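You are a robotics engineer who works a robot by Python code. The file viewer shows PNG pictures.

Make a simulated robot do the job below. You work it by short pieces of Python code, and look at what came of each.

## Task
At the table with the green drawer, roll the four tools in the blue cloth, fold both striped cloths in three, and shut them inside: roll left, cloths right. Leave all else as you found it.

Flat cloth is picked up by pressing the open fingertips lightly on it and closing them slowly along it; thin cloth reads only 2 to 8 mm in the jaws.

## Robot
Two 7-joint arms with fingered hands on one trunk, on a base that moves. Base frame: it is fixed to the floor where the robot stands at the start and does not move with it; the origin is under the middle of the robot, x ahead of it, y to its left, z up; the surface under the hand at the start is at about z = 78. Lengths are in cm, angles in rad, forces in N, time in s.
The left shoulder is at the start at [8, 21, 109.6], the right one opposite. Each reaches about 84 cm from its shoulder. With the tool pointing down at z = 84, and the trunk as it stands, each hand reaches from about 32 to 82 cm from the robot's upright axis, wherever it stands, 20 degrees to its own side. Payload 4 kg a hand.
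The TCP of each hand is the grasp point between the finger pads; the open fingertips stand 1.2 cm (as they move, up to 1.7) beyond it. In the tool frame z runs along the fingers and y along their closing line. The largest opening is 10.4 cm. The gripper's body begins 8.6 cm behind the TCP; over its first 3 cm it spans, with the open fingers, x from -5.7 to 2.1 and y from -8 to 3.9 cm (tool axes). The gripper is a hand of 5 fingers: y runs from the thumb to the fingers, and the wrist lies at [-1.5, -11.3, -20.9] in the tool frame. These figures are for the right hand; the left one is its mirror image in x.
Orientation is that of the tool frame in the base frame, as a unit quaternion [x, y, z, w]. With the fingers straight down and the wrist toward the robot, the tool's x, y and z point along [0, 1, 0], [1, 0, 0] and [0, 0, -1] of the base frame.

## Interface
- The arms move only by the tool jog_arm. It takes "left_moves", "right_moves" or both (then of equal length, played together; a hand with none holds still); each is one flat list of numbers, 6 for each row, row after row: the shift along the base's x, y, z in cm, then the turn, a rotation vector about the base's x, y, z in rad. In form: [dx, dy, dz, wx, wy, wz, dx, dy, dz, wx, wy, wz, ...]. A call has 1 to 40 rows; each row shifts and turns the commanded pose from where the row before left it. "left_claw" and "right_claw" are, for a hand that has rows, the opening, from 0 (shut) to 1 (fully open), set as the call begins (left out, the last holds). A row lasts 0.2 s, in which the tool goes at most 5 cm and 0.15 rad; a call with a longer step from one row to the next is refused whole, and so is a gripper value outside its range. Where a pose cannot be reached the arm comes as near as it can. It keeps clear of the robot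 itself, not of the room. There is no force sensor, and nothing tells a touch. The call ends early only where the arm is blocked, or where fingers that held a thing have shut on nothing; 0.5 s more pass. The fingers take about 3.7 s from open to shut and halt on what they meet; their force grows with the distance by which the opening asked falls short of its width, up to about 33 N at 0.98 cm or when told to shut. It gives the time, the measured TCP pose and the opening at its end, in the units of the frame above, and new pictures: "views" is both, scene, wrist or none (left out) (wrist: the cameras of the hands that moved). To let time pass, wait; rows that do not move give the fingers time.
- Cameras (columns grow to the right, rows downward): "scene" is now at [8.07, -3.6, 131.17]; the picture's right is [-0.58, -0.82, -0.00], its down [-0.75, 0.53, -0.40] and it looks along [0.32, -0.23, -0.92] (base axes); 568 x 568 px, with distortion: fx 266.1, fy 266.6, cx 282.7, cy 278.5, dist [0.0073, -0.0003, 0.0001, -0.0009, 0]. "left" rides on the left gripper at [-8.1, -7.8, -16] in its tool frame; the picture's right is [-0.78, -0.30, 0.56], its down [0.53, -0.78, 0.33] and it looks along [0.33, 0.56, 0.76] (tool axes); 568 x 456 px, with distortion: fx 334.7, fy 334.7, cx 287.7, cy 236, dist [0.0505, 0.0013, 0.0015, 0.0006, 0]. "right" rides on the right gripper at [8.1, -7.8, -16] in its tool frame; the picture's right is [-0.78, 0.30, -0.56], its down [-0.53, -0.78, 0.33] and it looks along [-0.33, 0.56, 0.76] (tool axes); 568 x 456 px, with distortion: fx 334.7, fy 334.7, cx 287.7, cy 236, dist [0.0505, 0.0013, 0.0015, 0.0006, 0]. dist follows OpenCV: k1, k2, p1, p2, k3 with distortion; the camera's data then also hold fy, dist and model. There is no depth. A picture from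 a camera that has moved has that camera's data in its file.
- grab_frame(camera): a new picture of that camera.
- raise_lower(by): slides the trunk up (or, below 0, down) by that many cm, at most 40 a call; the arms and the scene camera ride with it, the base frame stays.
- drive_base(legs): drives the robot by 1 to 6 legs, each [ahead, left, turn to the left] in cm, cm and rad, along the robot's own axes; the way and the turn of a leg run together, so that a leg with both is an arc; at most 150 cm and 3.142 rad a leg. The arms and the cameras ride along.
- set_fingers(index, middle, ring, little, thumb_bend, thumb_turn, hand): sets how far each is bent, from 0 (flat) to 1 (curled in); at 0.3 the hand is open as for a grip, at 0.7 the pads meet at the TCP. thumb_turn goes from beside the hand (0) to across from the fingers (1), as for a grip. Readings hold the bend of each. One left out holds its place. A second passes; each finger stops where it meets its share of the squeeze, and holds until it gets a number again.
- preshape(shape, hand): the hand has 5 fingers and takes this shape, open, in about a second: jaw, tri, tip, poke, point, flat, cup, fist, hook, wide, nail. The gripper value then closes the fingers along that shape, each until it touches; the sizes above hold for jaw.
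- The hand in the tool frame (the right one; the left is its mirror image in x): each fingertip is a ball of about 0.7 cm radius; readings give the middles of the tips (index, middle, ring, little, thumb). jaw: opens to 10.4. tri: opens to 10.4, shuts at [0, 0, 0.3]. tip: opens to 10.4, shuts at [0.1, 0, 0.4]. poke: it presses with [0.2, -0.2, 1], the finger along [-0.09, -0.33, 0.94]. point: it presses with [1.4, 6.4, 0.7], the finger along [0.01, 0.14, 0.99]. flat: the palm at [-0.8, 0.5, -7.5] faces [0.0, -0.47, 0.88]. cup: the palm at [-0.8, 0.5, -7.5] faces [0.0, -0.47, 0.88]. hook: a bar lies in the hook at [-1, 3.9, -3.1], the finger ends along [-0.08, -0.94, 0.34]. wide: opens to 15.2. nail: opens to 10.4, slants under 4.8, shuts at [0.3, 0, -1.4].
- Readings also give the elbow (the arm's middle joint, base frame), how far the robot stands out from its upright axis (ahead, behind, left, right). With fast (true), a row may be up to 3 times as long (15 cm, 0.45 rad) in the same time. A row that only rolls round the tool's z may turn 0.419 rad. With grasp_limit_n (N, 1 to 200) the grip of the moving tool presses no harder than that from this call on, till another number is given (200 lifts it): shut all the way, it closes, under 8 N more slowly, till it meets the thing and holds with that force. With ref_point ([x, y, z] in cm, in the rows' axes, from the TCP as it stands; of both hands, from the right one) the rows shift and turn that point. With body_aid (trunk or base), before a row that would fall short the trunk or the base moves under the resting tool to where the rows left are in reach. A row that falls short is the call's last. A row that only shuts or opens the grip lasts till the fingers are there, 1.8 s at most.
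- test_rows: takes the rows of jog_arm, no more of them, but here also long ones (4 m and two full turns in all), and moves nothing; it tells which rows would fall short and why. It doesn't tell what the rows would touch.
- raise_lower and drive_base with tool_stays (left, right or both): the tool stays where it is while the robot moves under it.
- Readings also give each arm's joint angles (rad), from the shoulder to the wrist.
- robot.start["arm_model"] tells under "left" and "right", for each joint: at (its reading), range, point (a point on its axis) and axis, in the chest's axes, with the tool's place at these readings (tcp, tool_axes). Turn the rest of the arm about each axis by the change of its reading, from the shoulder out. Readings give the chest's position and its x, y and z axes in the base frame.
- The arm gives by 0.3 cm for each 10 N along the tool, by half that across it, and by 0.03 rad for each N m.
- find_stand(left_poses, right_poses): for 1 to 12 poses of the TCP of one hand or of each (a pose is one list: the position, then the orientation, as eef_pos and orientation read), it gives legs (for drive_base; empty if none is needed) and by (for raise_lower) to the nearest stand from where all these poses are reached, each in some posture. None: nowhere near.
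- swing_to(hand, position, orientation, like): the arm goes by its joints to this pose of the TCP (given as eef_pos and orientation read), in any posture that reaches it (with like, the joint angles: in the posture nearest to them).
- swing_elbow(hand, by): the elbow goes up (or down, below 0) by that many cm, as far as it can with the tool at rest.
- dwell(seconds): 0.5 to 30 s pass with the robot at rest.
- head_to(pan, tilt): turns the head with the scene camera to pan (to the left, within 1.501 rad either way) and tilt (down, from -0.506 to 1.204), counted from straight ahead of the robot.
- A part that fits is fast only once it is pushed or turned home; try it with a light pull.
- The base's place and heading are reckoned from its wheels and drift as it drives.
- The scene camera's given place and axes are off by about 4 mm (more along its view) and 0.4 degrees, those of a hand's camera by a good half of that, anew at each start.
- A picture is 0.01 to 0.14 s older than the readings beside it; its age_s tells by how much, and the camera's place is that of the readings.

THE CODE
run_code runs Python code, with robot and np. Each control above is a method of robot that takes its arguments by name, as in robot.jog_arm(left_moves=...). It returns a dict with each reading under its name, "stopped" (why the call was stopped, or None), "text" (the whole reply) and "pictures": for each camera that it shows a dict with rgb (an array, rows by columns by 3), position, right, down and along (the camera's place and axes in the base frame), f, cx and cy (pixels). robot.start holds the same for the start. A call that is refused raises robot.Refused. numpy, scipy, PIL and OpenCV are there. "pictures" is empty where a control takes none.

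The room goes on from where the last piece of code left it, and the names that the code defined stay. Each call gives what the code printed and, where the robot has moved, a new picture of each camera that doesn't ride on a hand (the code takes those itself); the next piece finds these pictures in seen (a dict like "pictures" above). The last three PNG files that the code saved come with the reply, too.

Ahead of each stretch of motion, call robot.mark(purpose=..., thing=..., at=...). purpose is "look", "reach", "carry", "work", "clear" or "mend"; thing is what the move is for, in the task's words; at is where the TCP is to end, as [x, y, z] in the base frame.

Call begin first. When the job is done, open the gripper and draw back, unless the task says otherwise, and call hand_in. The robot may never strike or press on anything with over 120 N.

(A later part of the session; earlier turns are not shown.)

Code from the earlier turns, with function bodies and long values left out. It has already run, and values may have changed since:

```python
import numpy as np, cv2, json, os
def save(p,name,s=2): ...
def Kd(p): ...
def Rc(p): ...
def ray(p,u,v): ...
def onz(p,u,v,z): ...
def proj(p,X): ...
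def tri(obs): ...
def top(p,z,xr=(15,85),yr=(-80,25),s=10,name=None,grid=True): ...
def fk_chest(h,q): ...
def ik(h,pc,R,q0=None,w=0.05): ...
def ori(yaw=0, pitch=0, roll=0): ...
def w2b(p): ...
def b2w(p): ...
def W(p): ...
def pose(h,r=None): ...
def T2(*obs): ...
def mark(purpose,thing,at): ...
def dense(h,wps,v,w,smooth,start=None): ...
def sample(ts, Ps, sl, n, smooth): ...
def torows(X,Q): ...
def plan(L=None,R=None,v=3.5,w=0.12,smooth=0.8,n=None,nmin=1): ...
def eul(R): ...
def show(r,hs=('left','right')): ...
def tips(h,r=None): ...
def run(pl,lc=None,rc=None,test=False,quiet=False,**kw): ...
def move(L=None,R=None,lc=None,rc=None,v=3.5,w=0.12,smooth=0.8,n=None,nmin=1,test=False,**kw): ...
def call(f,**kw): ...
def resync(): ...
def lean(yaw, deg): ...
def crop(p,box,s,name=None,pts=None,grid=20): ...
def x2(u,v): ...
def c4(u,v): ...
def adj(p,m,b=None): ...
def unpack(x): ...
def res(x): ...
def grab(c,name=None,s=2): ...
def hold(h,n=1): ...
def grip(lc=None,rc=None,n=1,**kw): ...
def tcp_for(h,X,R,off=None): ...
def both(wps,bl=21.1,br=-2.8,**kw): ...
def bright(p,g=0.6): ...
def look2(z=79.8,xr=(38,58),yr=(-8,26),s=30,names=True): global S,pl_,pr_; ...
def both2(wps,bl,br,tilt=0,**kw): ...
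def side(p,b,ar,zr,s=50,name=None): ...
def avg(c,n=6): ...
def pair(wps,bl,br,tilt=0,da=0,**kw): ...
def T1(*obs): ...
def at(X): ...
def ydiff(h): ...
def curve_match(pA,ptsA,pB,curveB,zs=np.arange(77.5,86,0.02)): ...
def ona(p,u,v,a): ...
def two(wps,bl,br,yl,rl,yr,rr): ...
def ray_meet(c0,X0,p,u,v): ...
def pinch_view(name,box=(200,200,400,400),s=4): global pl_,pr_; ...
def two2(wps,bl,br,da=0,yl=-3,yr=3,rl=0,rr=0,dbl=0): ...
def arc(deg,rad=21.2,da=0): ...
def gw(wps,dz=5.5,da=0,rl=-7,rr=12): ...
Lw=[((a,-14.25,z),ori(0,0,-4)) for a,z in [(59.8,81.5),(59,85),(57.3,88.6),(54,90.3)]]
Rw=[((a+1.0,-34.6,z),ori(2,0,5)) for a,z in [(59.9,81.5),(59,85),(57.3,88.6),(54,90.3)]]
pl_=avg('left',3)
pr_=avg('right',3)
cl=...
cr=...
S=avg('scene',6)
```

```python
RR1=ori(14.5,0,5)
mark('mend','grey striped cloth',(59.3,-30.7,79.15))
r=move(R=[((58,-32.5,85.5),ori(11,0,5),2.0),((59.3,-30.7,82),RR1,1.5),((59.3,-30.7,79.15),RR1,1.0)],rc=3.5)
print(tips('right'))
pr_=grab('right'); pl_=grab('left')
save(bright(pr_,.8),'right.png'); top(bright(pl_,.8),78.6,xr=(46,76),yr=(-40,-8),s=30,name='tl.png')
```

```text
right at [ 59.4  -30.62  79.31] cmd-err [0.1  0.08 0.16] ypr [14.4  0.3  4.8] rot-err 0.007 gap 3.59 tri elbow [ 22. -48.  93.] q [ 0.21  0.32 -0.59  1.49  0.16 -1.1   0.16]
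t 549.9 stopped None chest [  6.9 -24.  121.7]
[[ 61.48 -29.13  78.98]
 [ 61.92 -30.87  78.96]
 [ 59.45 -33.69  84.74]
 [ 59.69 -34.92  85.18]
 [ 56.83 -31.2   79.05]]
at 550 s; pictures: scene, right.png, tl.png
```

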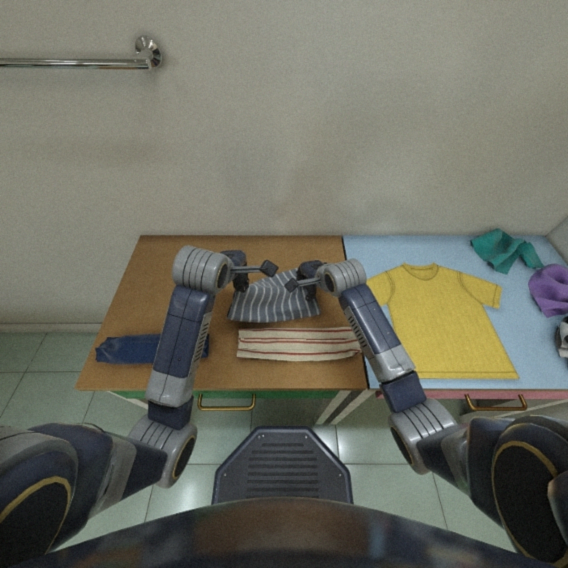

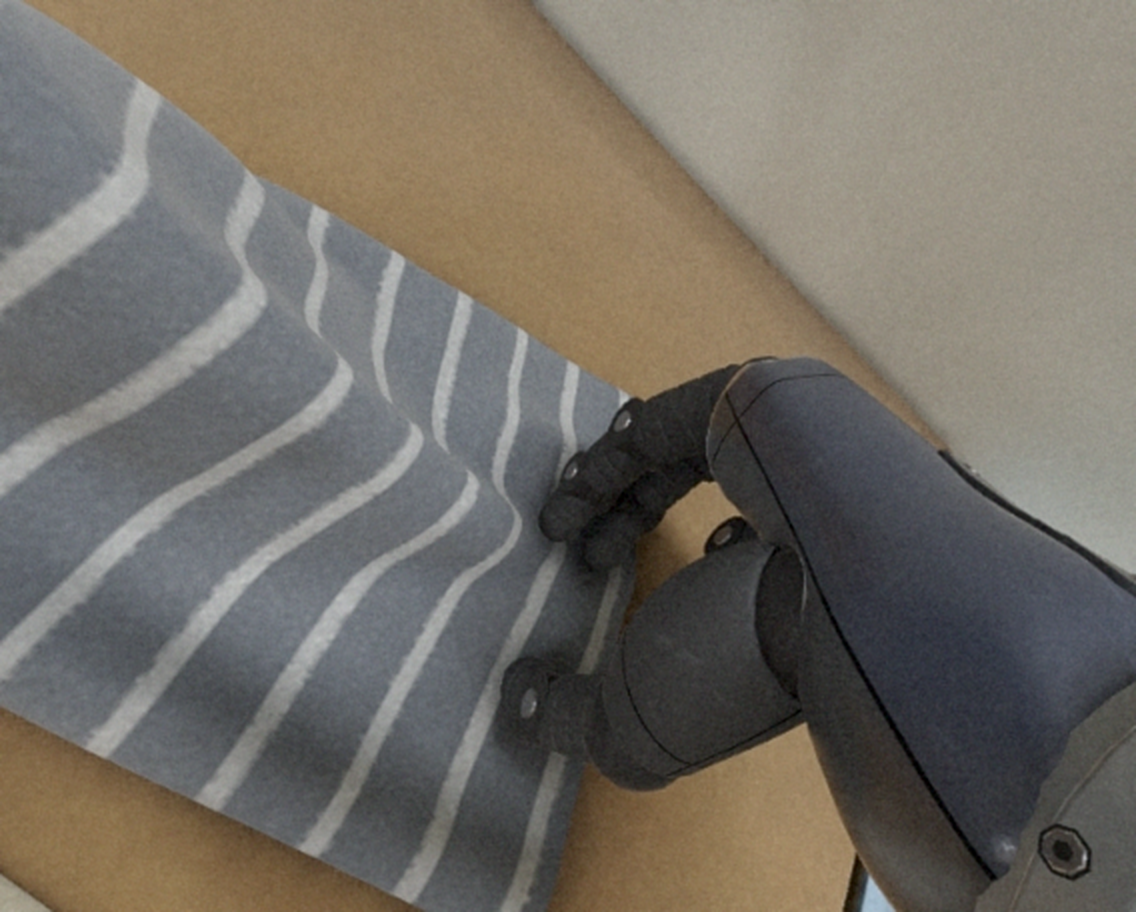

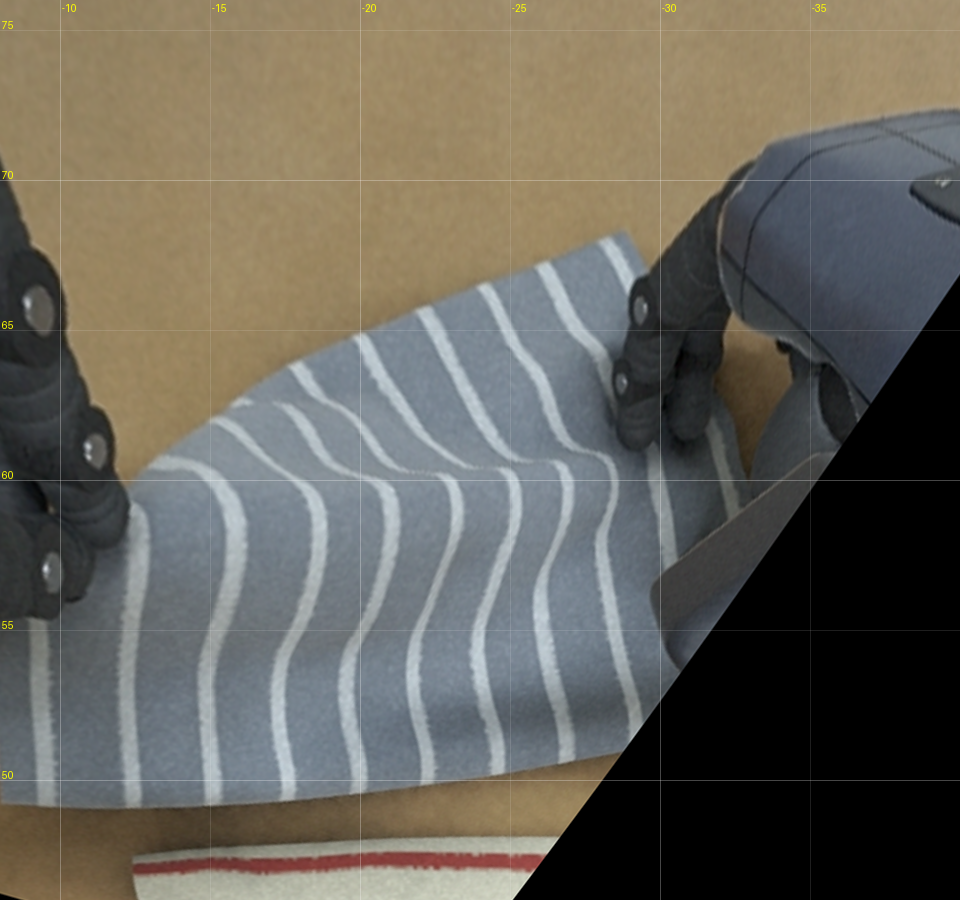

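```python
r=move(R=[((61.2,-30.2,79.2),RR1)],rc=0,n=8,grasp_limit_n=7); print(ydiff('left'),ydiff('right'))
print(tips('right'))
pr_=grab('right'); pl_=grab('left'); S=avg('scene',3)
save(bright(pr_,.8),'right.png'); top(bright(pl_,.8),78.6,xr=(46,76),yr=(-40,-8),s=30,name='tl.png'); top(bright(S,.8),78.6,xr=(46,76),yr=(-40,-8),s=30,name='ts.png')
```

```text
right at [ 61.37 -30.17  79.39] cmd-err [0.17 0.03 0.19] ypr [14.4  0.3  4.7] rot-err 0.007 gap 0.0 tri elbow [ 24. -48.  93.] q [ 0.18  0.39 -0.58  1.41  0.18 -1.08  0.18]
t 551.9 stopped None chest [  6.9 -24.  121.7]
1.09 1.8
[[ 61.32 -29.23  79.12]
 [ 61.94 -30.78  78.94]
 [ 61.41 -33.23  84.83]
 [ 61.65 -34.46  85.27]
 [ 59.9  -30.52  78.96]]
at 552 s; pictures: scene, right.png, tl.png, ts.png
```

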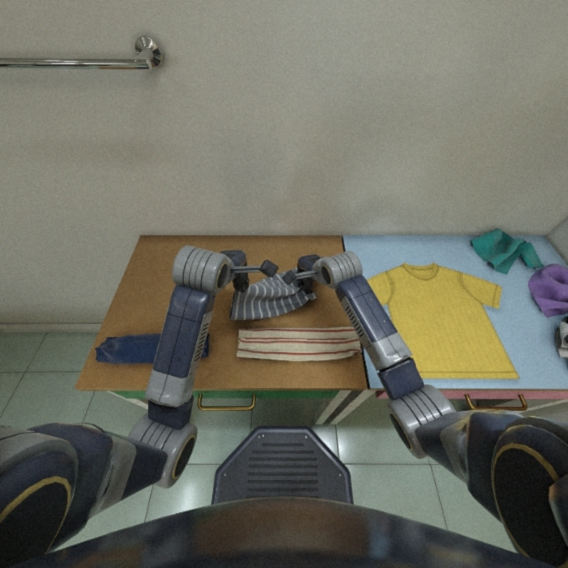

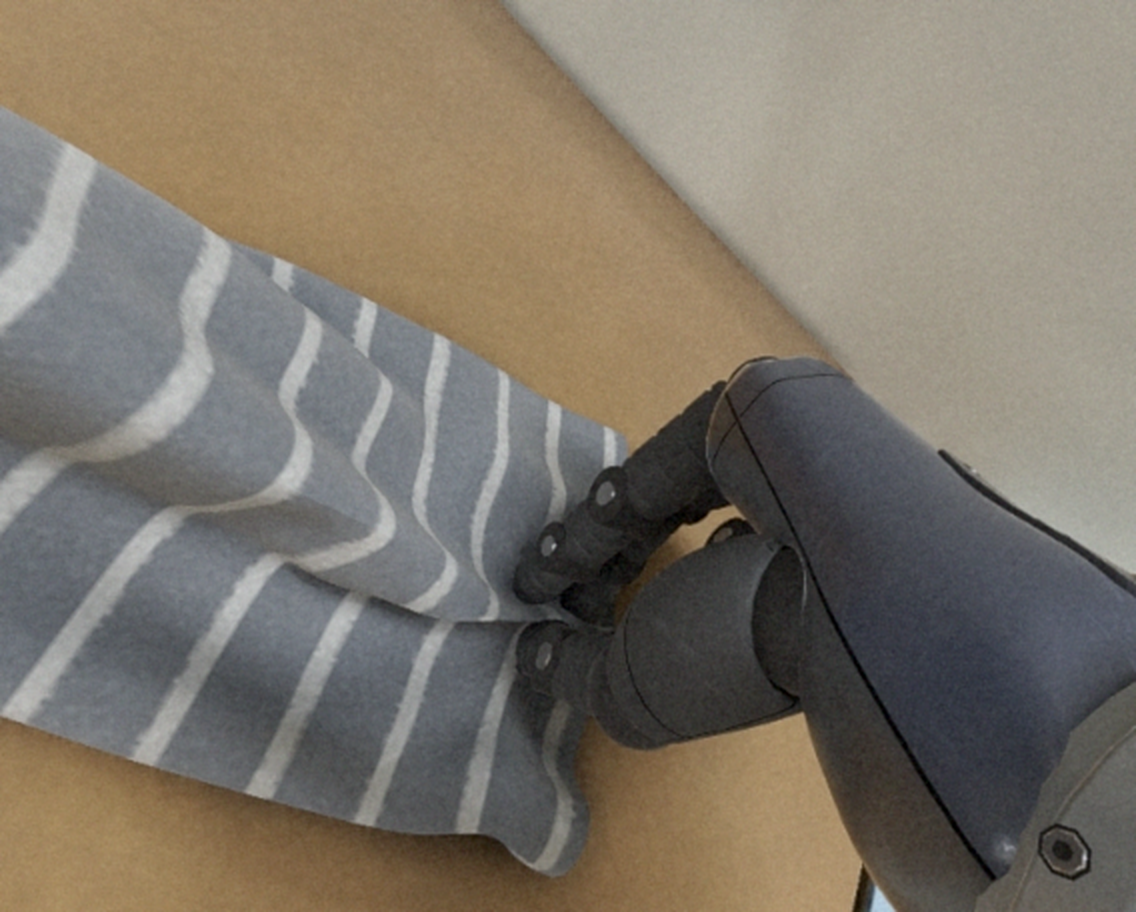

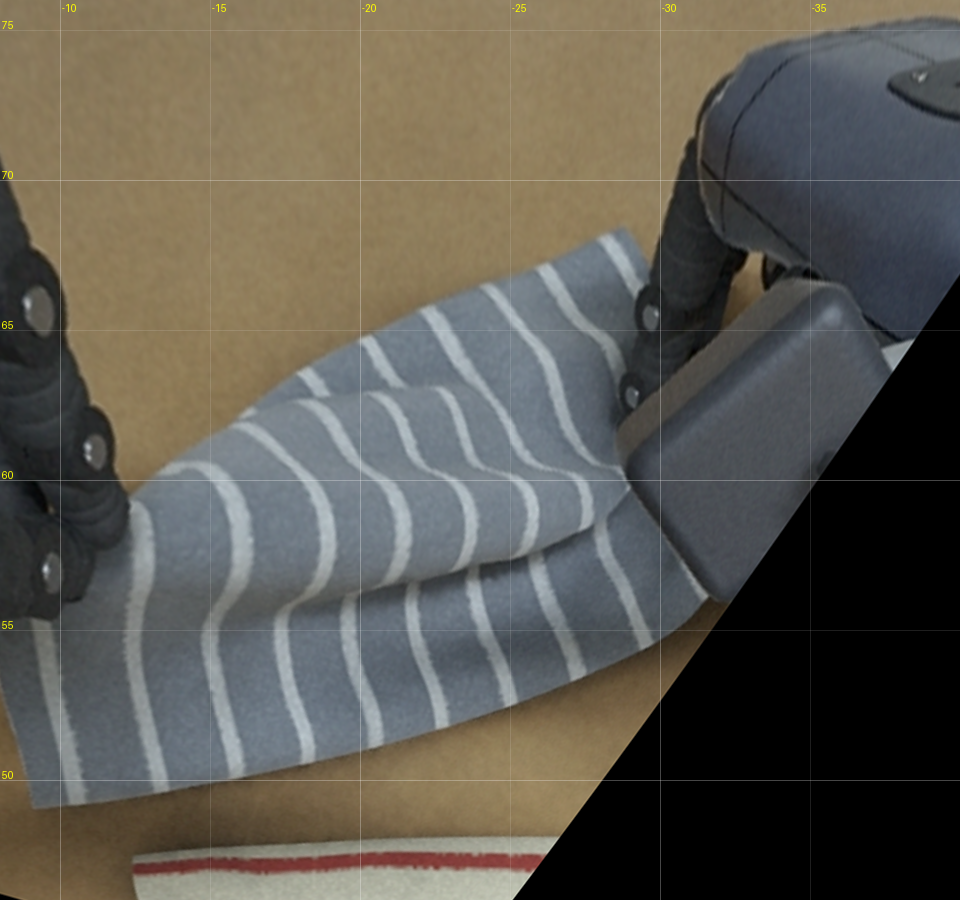

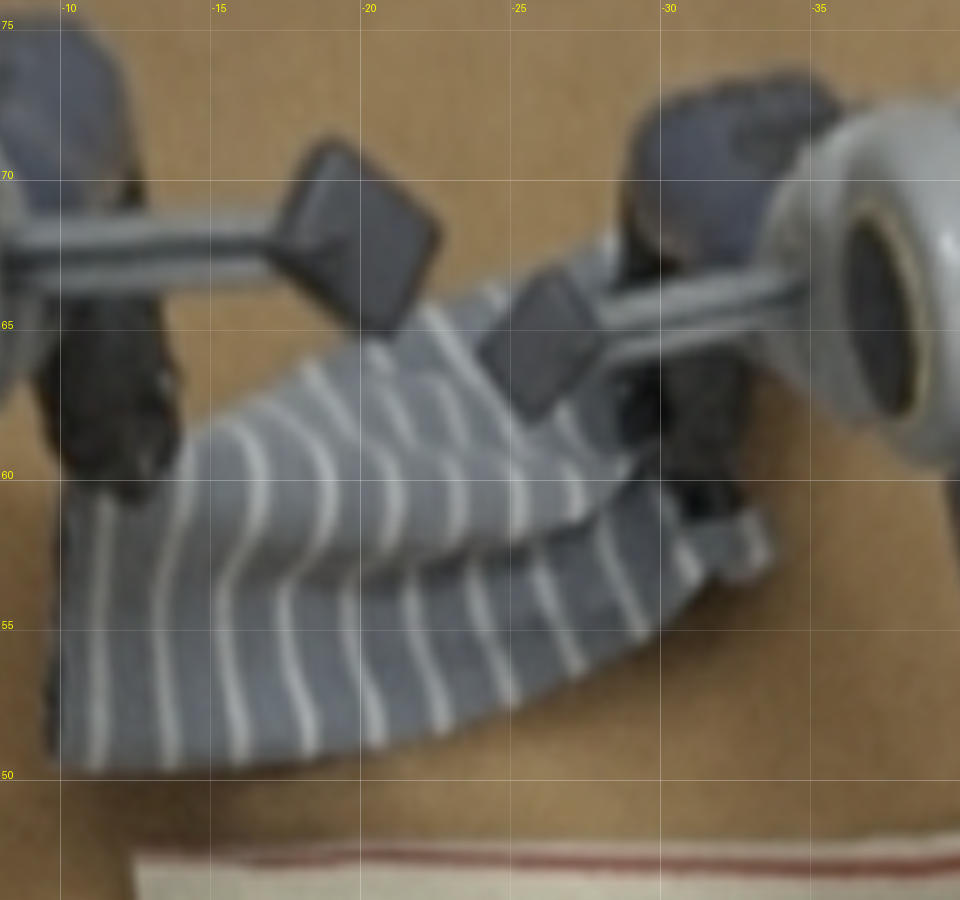

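```python
r=move(R=[((59.2,-30.75,79.15),RR1)],rc=3.7,n=8)
print(tips('right'))
pr_=grab('right'); pl_=grab('left')
save(bright(pr_,.8),'right.png'); top(bright(pl_,.8),78.6,xr=(46,76),yr=(-40,-8),s=30,name='tl.png'); top(bright(pr_,.8),78.6,xr=(46,76),yr=(-40,-8),s=30,name='tr.png')
```

```text
right at [ 59.29 -30.72  79.23] cmd-err [0.09 0.03 0.08] ypr [14.4  0.2  4.8] rot-err 0.005 gap 3.12 tri elbow [ 22. -48.  93.] q [ 0.21  0.31 -0.58  1.49  0.16 -1.1   0.15]
t 554.5 stopped None chest [  7.  -24.  121.7]
[[ 61.48 -29.3   79.  ]
 [ 61.72 -31.02  78.86]
 [ 59.48 -33.77  85.23]
 [ 59.59 -35.01  85.55]
 [ 57.68 -31.04  79.05]]
at 554 s; pictures: scene, right.png, tl.png, tr.png
```

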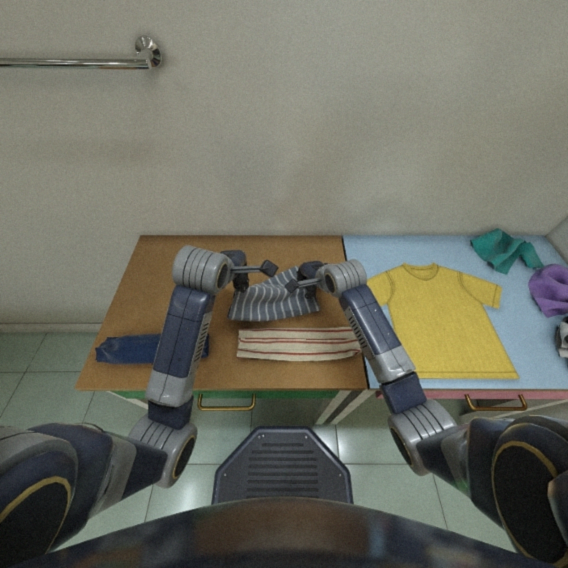

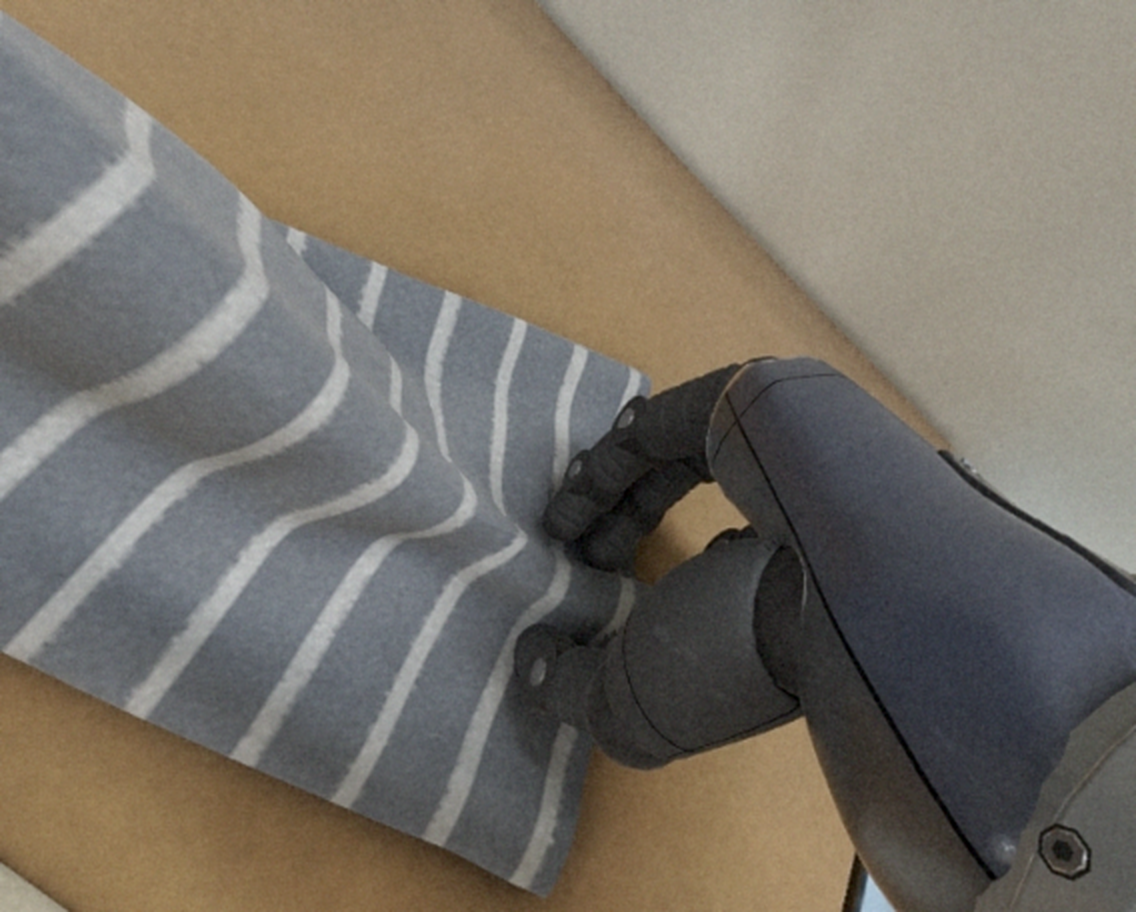

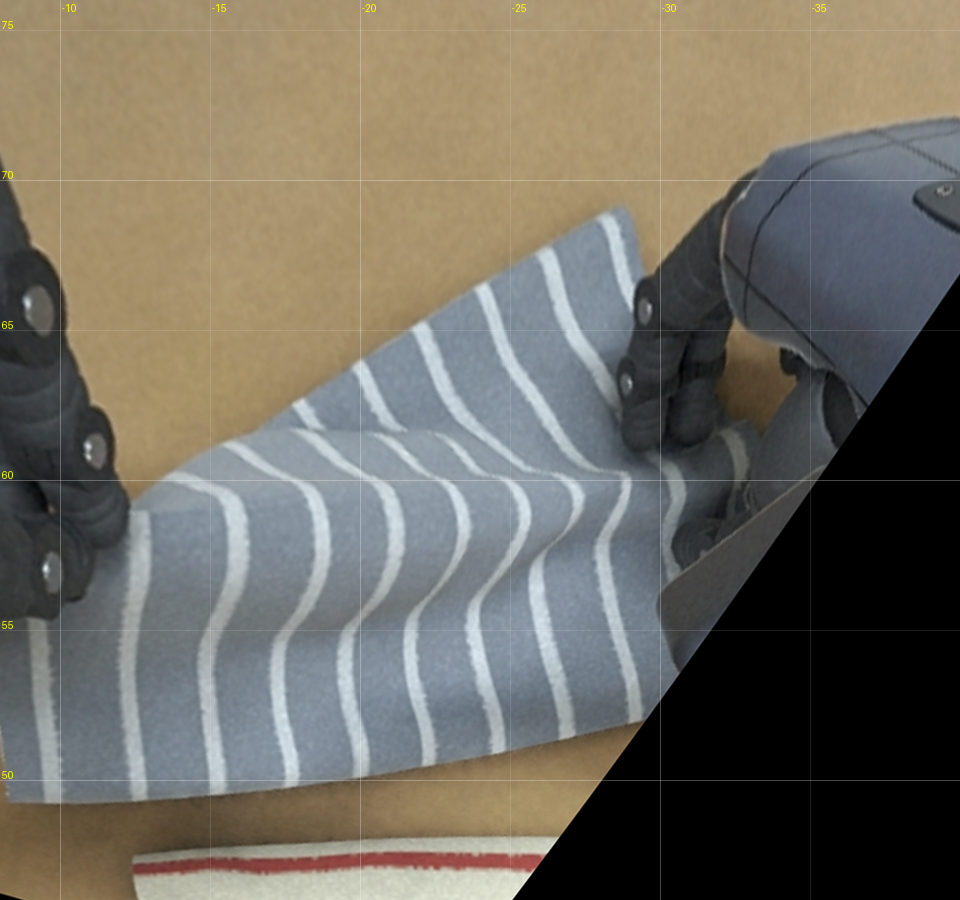

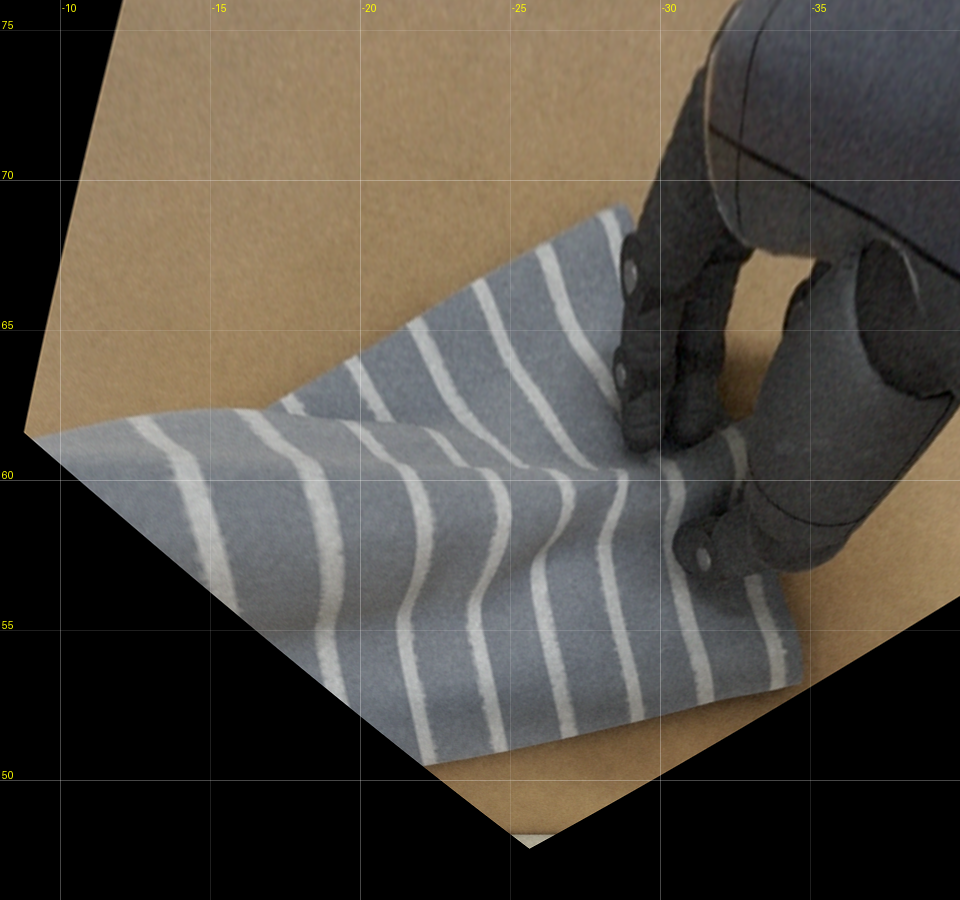

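```python
RR2=ori(24,0,5)
mark('mend','grey striped cloth',(62.3,-29.6,78.9))
r=move(R=[((59.6,-30.6,81.3),RR1,1.5),((62.2,-29.65,81.6),RR2,1.2),((62.3,-29.6,78.9),RR2,1.0)],rc=2.6)
print(tips('right'))
a=grab('right')
r=grip(rc=0,n=7,grasp_limit_n=7); print(ydiff('left'),ydiff('right'))
pr_=grab('right'); pl_=grab('left')
save(bright(a,.8),'c1.png');save(bright(pr_,.8),'right.png'); top(bright(pl_,.8),78.6,xr=(46,76),yr=(-40,-8),s=30,name='tl.png')
```

```text
right at [ 62.41 -29.59  79.32] cmd-err [0.11 0.01 0.42] ypr [23.9  0.3  4.9] rot-err 0.007 gap 2.47 tri elbow [ 26. -48.  94.] q [ 0.19  0.45 -0.57  1.32  0.35 -1.06 -0.04]
t 556.8 stopped None chest [  6.8 -24.  121.7]
[[ 63.86 -27.93  79.01]
 [ 64.55 -29.61  78.82]
 [ 62.94 -32.58  84.53]
 [ 63.24 -33.76  85.09]
 [ 60.47 -30.36  78.99]]
right at [ 62.53 -29.58  79.34] cmd-err [0.23 0.02 0.44] ypr [23.9  0.4  4.9] rot-err 0.008 gap 0.0 tri elbow [ 26. -48.  94.] q [ 0.19  0.46 -0.57  1.32  0.35 -1.06 -0.04]
t 559.8 stopped None chest [  6.9 -24.  121.7]
1.09 1.25
at 560 s; pictures: scene, c1.png, right.png, tl.png
```

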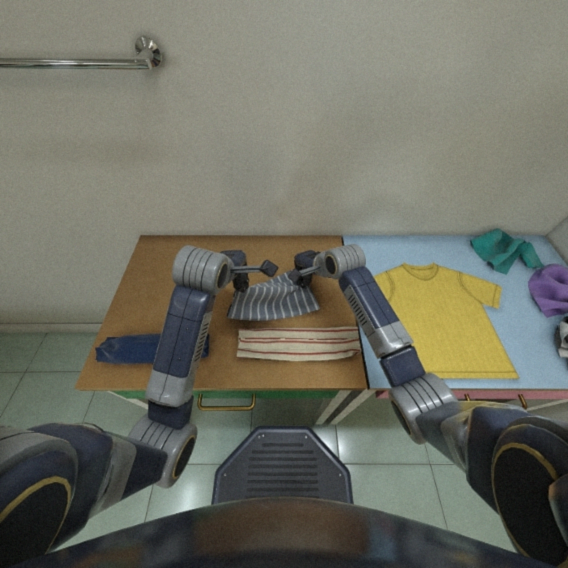

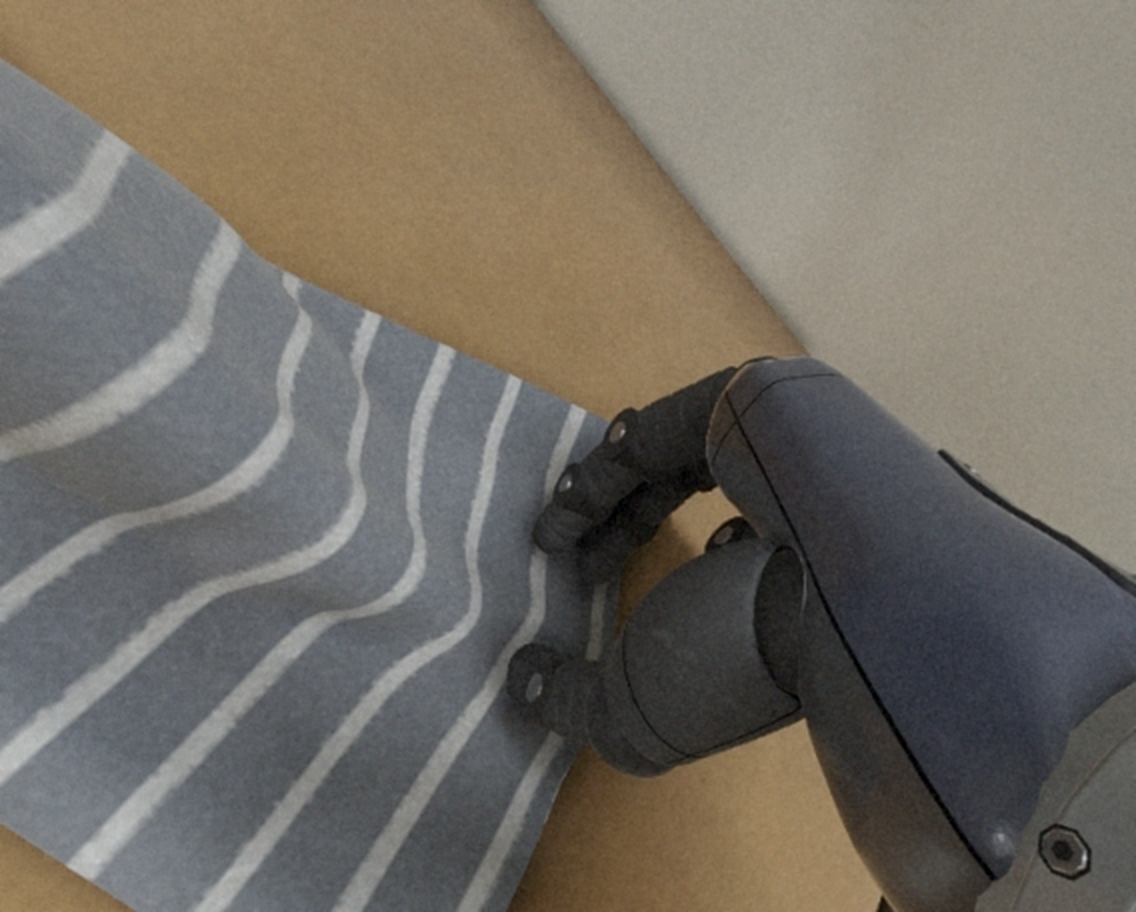

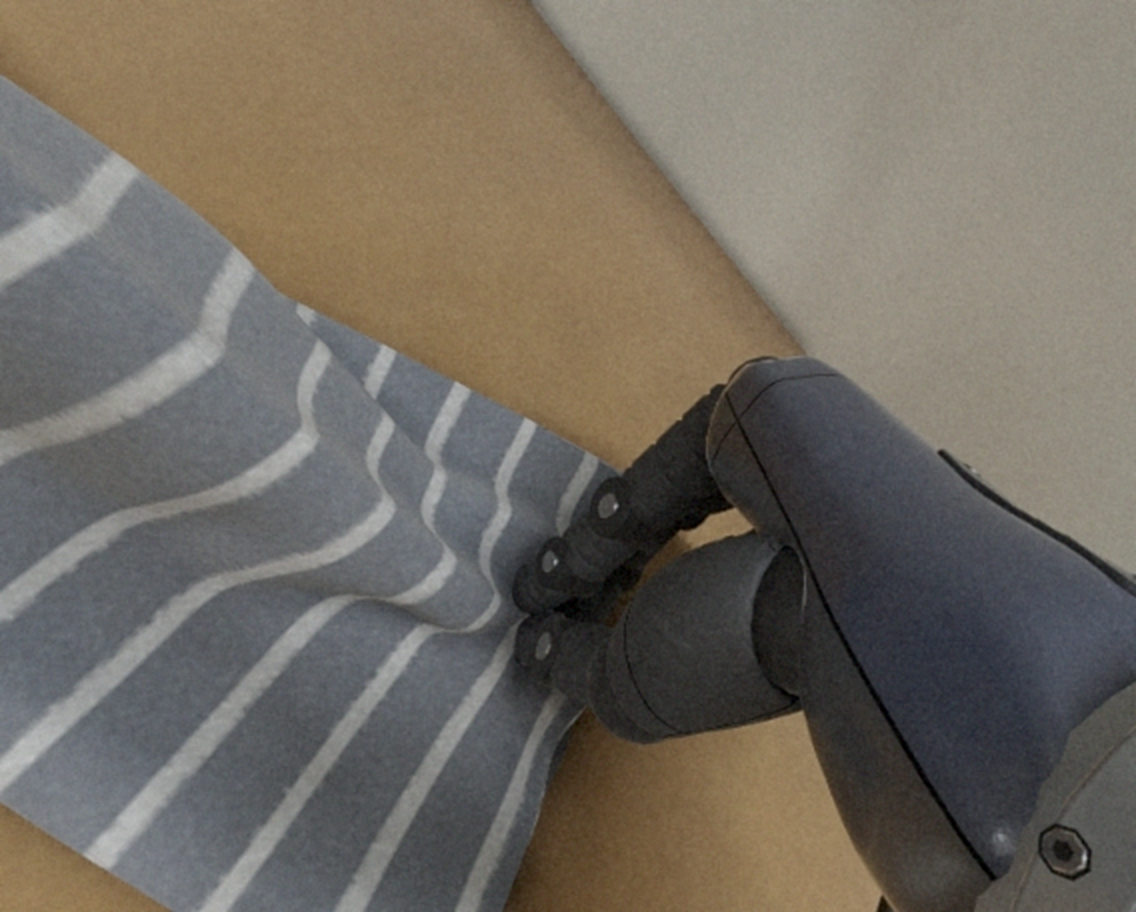

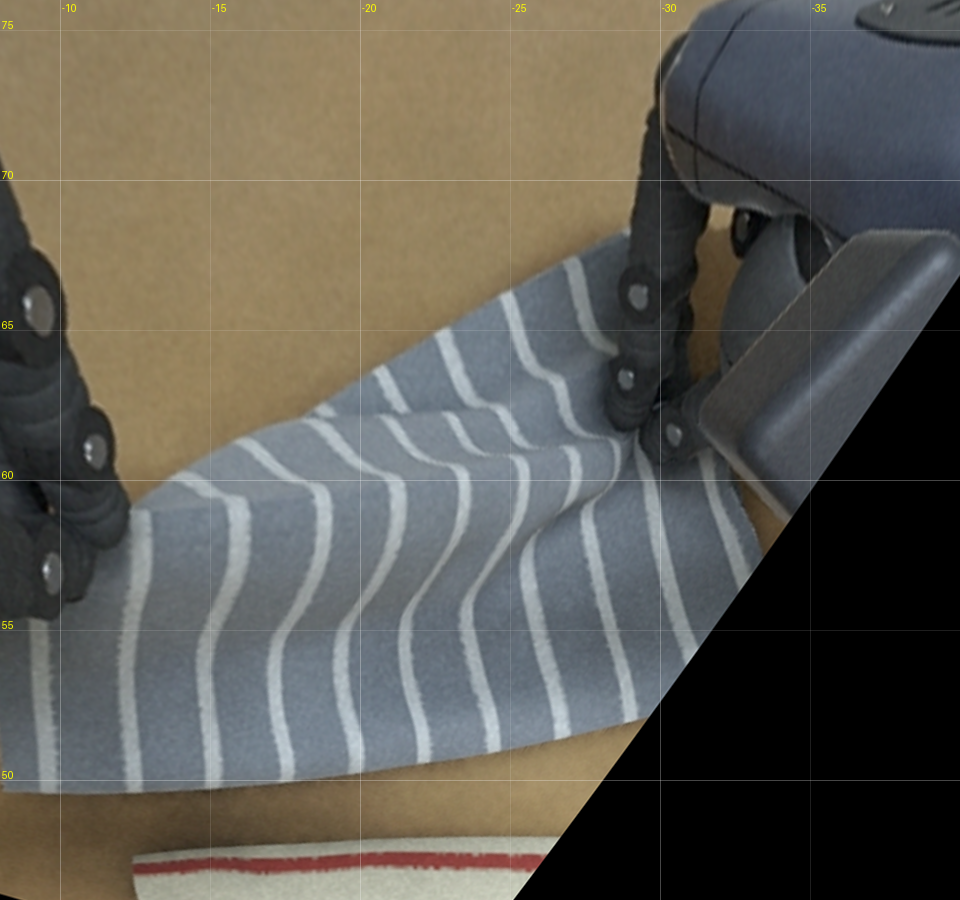

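```python
mark('work','grey striped cloth',(54.8,-34.6,90.3))
r=move(R=[((62.2,-29.8,82),ori(22,0,5),1.2),((60.5,-31.8,86),ori(16,0,5)),((57.5,-33.8,89.4),ori(8,0,5)),((54.8,-34.6,90.3),ori(2,0,5))],v=1.6); print(ydiff('left'),ydiff('right'))
pl_=grab('left'); pr_=grab('right'); S=avg('scene',3)
save(bright(pl_,.8),'left.png'); save(bright(pr_,.8),'right.png'); crop(bright(S,.8),(200,215,370,345),6,'c1.png')
```

```text
right at [ 54.89 -34.61  90.25] cmd-err [ 0.09 -0.01 -0.05] ypr [2.1 0.  5.2] rot-err 0.005 gap 0.0 tri elbow [ 22. -48.  93.] q [ 0.26  0.31 -0.57  1.91  0.05 -1.53  0.35]
t 562.8 stopped None chest [  7.  -24.  121.7]
1.09 1.19
at 563 s; pictures: scene, left.png, right.png, c1.png
```

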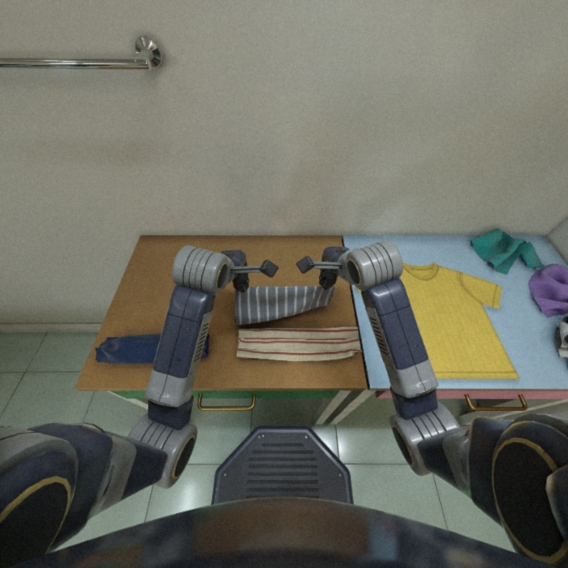

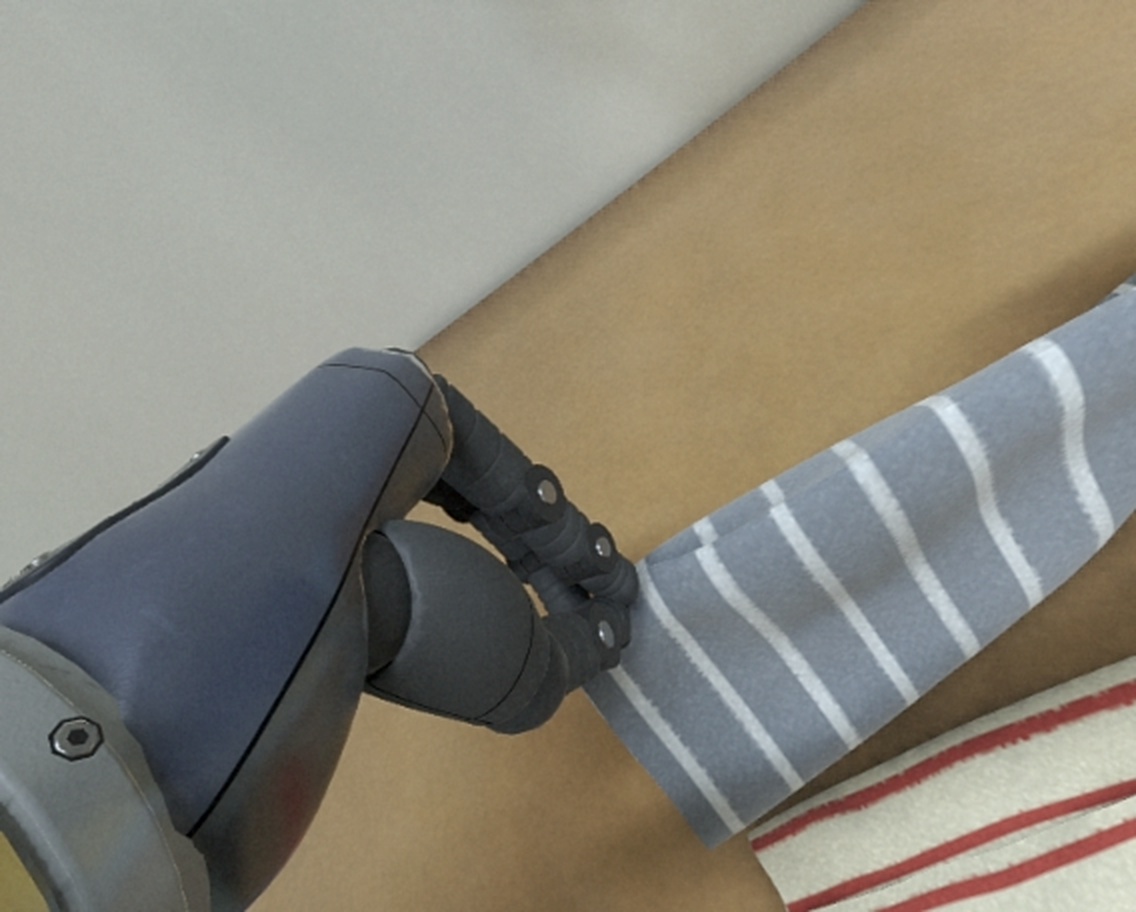

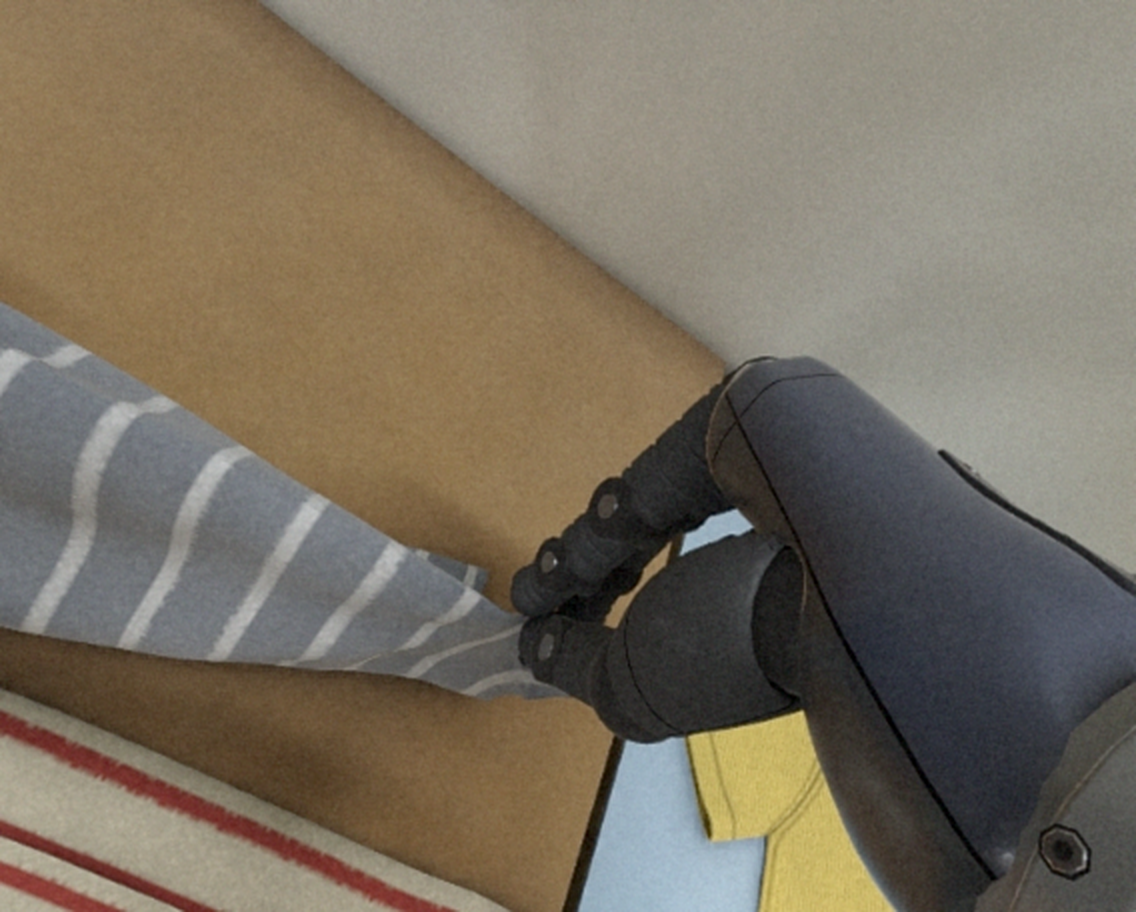

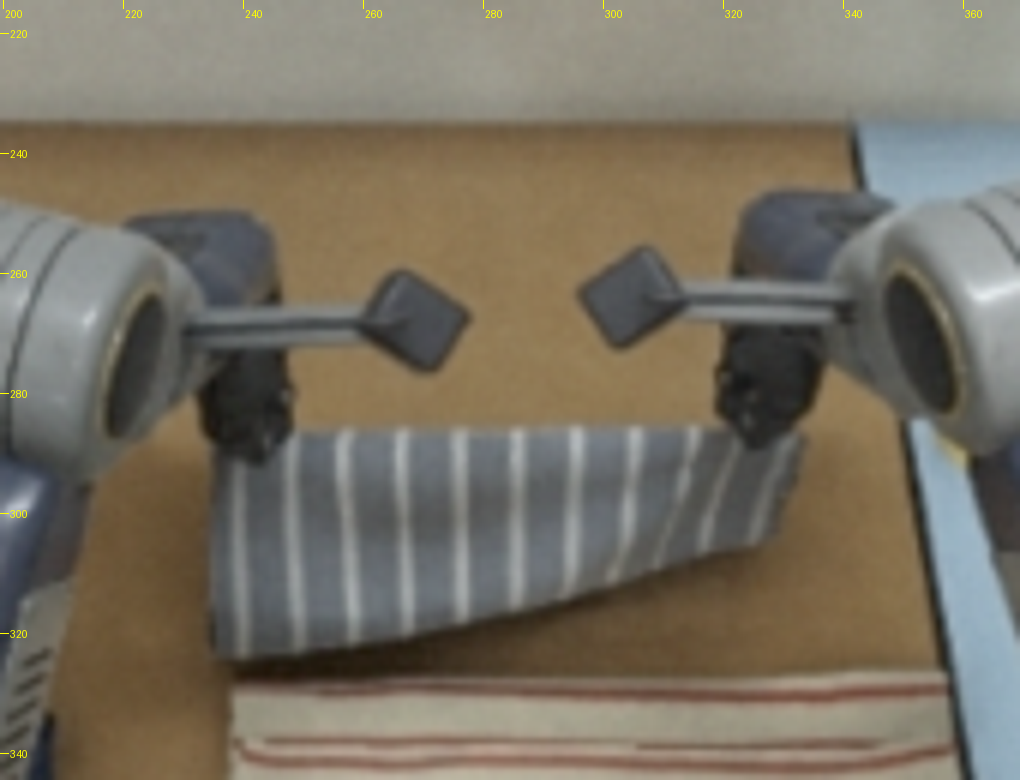

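```python
pl_=avg('left',4); pr_=avg('right',4); S=avg('scene',6)
for k,(s,l) in {1:((239.5,324),(369,415)),2:((249.3,323.5),(398,393)),3:((258.5,322.3),(427,373)),4:((267.5,320.7),(456,350)),5:((276.5,318.7),(487,326)),6:((285.5,316.5),(518,302)),7:((294.5,314),(552,270))}.items():
    print(k,T1((S,*s),(pl_,*l)))
for k,(s,l) in {5:((276.5,318.7),(16,316)),6:((285.5,316.5),(63,324)),7:((294.5,314),(109,329)),8:((301,312),(153,331)),10:((317,306.5),(205,338)),11:((325,305),(236,347))}.items():
    print(k,T1((S,*s),(pr_,*l)))
print(onz(pr_,243,286,78.3), onz(pl_,560,145,78.3))
crop(bright(pr_,.6),(150,240,310,370),7,'c1.png',grid=10)
crop(bright(S,.6),(225,275,345,335),9,'c2.png',grid=10)
crop(bright(pl_,.7),(270,240,420,440),5,'c3.png',grid=10)
```

```text
1 (array([ 47.44, -13.2 ,  81.85]), [[0.1, 0.0], [-0.4, 0.0]])
2 (array([ 48.01, -15.51,  81.  ]), [[-0.2, -0.0], [0.6, -0.0]])
3 (array([ 48.46, -17.86,  80.76]), [[-0.2, -0.0], [0.7, -0.2]])
4 (array([ 49.09, -20.21,  80.39]), [[-0.0, 0.0], [0.1, -0.0]])
5 (array([ 49.66, -22.64,  80.44]), [[0.2, -0.0], [-0.6, 0.5]])
6 (array([ 50.2 , -25.01,  80.65]), [[0.1, -0.0], [-0.4, 0.4]])
7 (array([ 51.01, -27.54,  80.72]), [[0.6, -0.4], [-1.6, 2.7]])
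5 (array([ 49.57, -22.55,  80.65]), [[-0.2, -0.1], [0.5, 0.8]])
6 (array([ 50.22, -24.92,  80.63]), [[-0.2, -0.1], [0.6, 0.8]])
7 (array([ 51.17, -27.37,  80.19]), [[-0.2, -0.0], [0.5, 0.5]])
8 (array([ 52.69, -29.68,  78.44]), [[1.3, 0.0], [-4.1, -2.2]])
10 (array([ 53.64, -33.68,  79.85]), [[-0.1, 0.0], [0.2, 0.1]])
11 (array([ 53.96, -36.02,  80.26]), [[0.5, -0.3], [-2.0, -0.1]])
[ 59.74935576 -34.95905292  78.3       ] [ 59.53507167 -34.43471515  78.3       ]
at 563 s; pictures: c1.png, c2.png, c3.png
```

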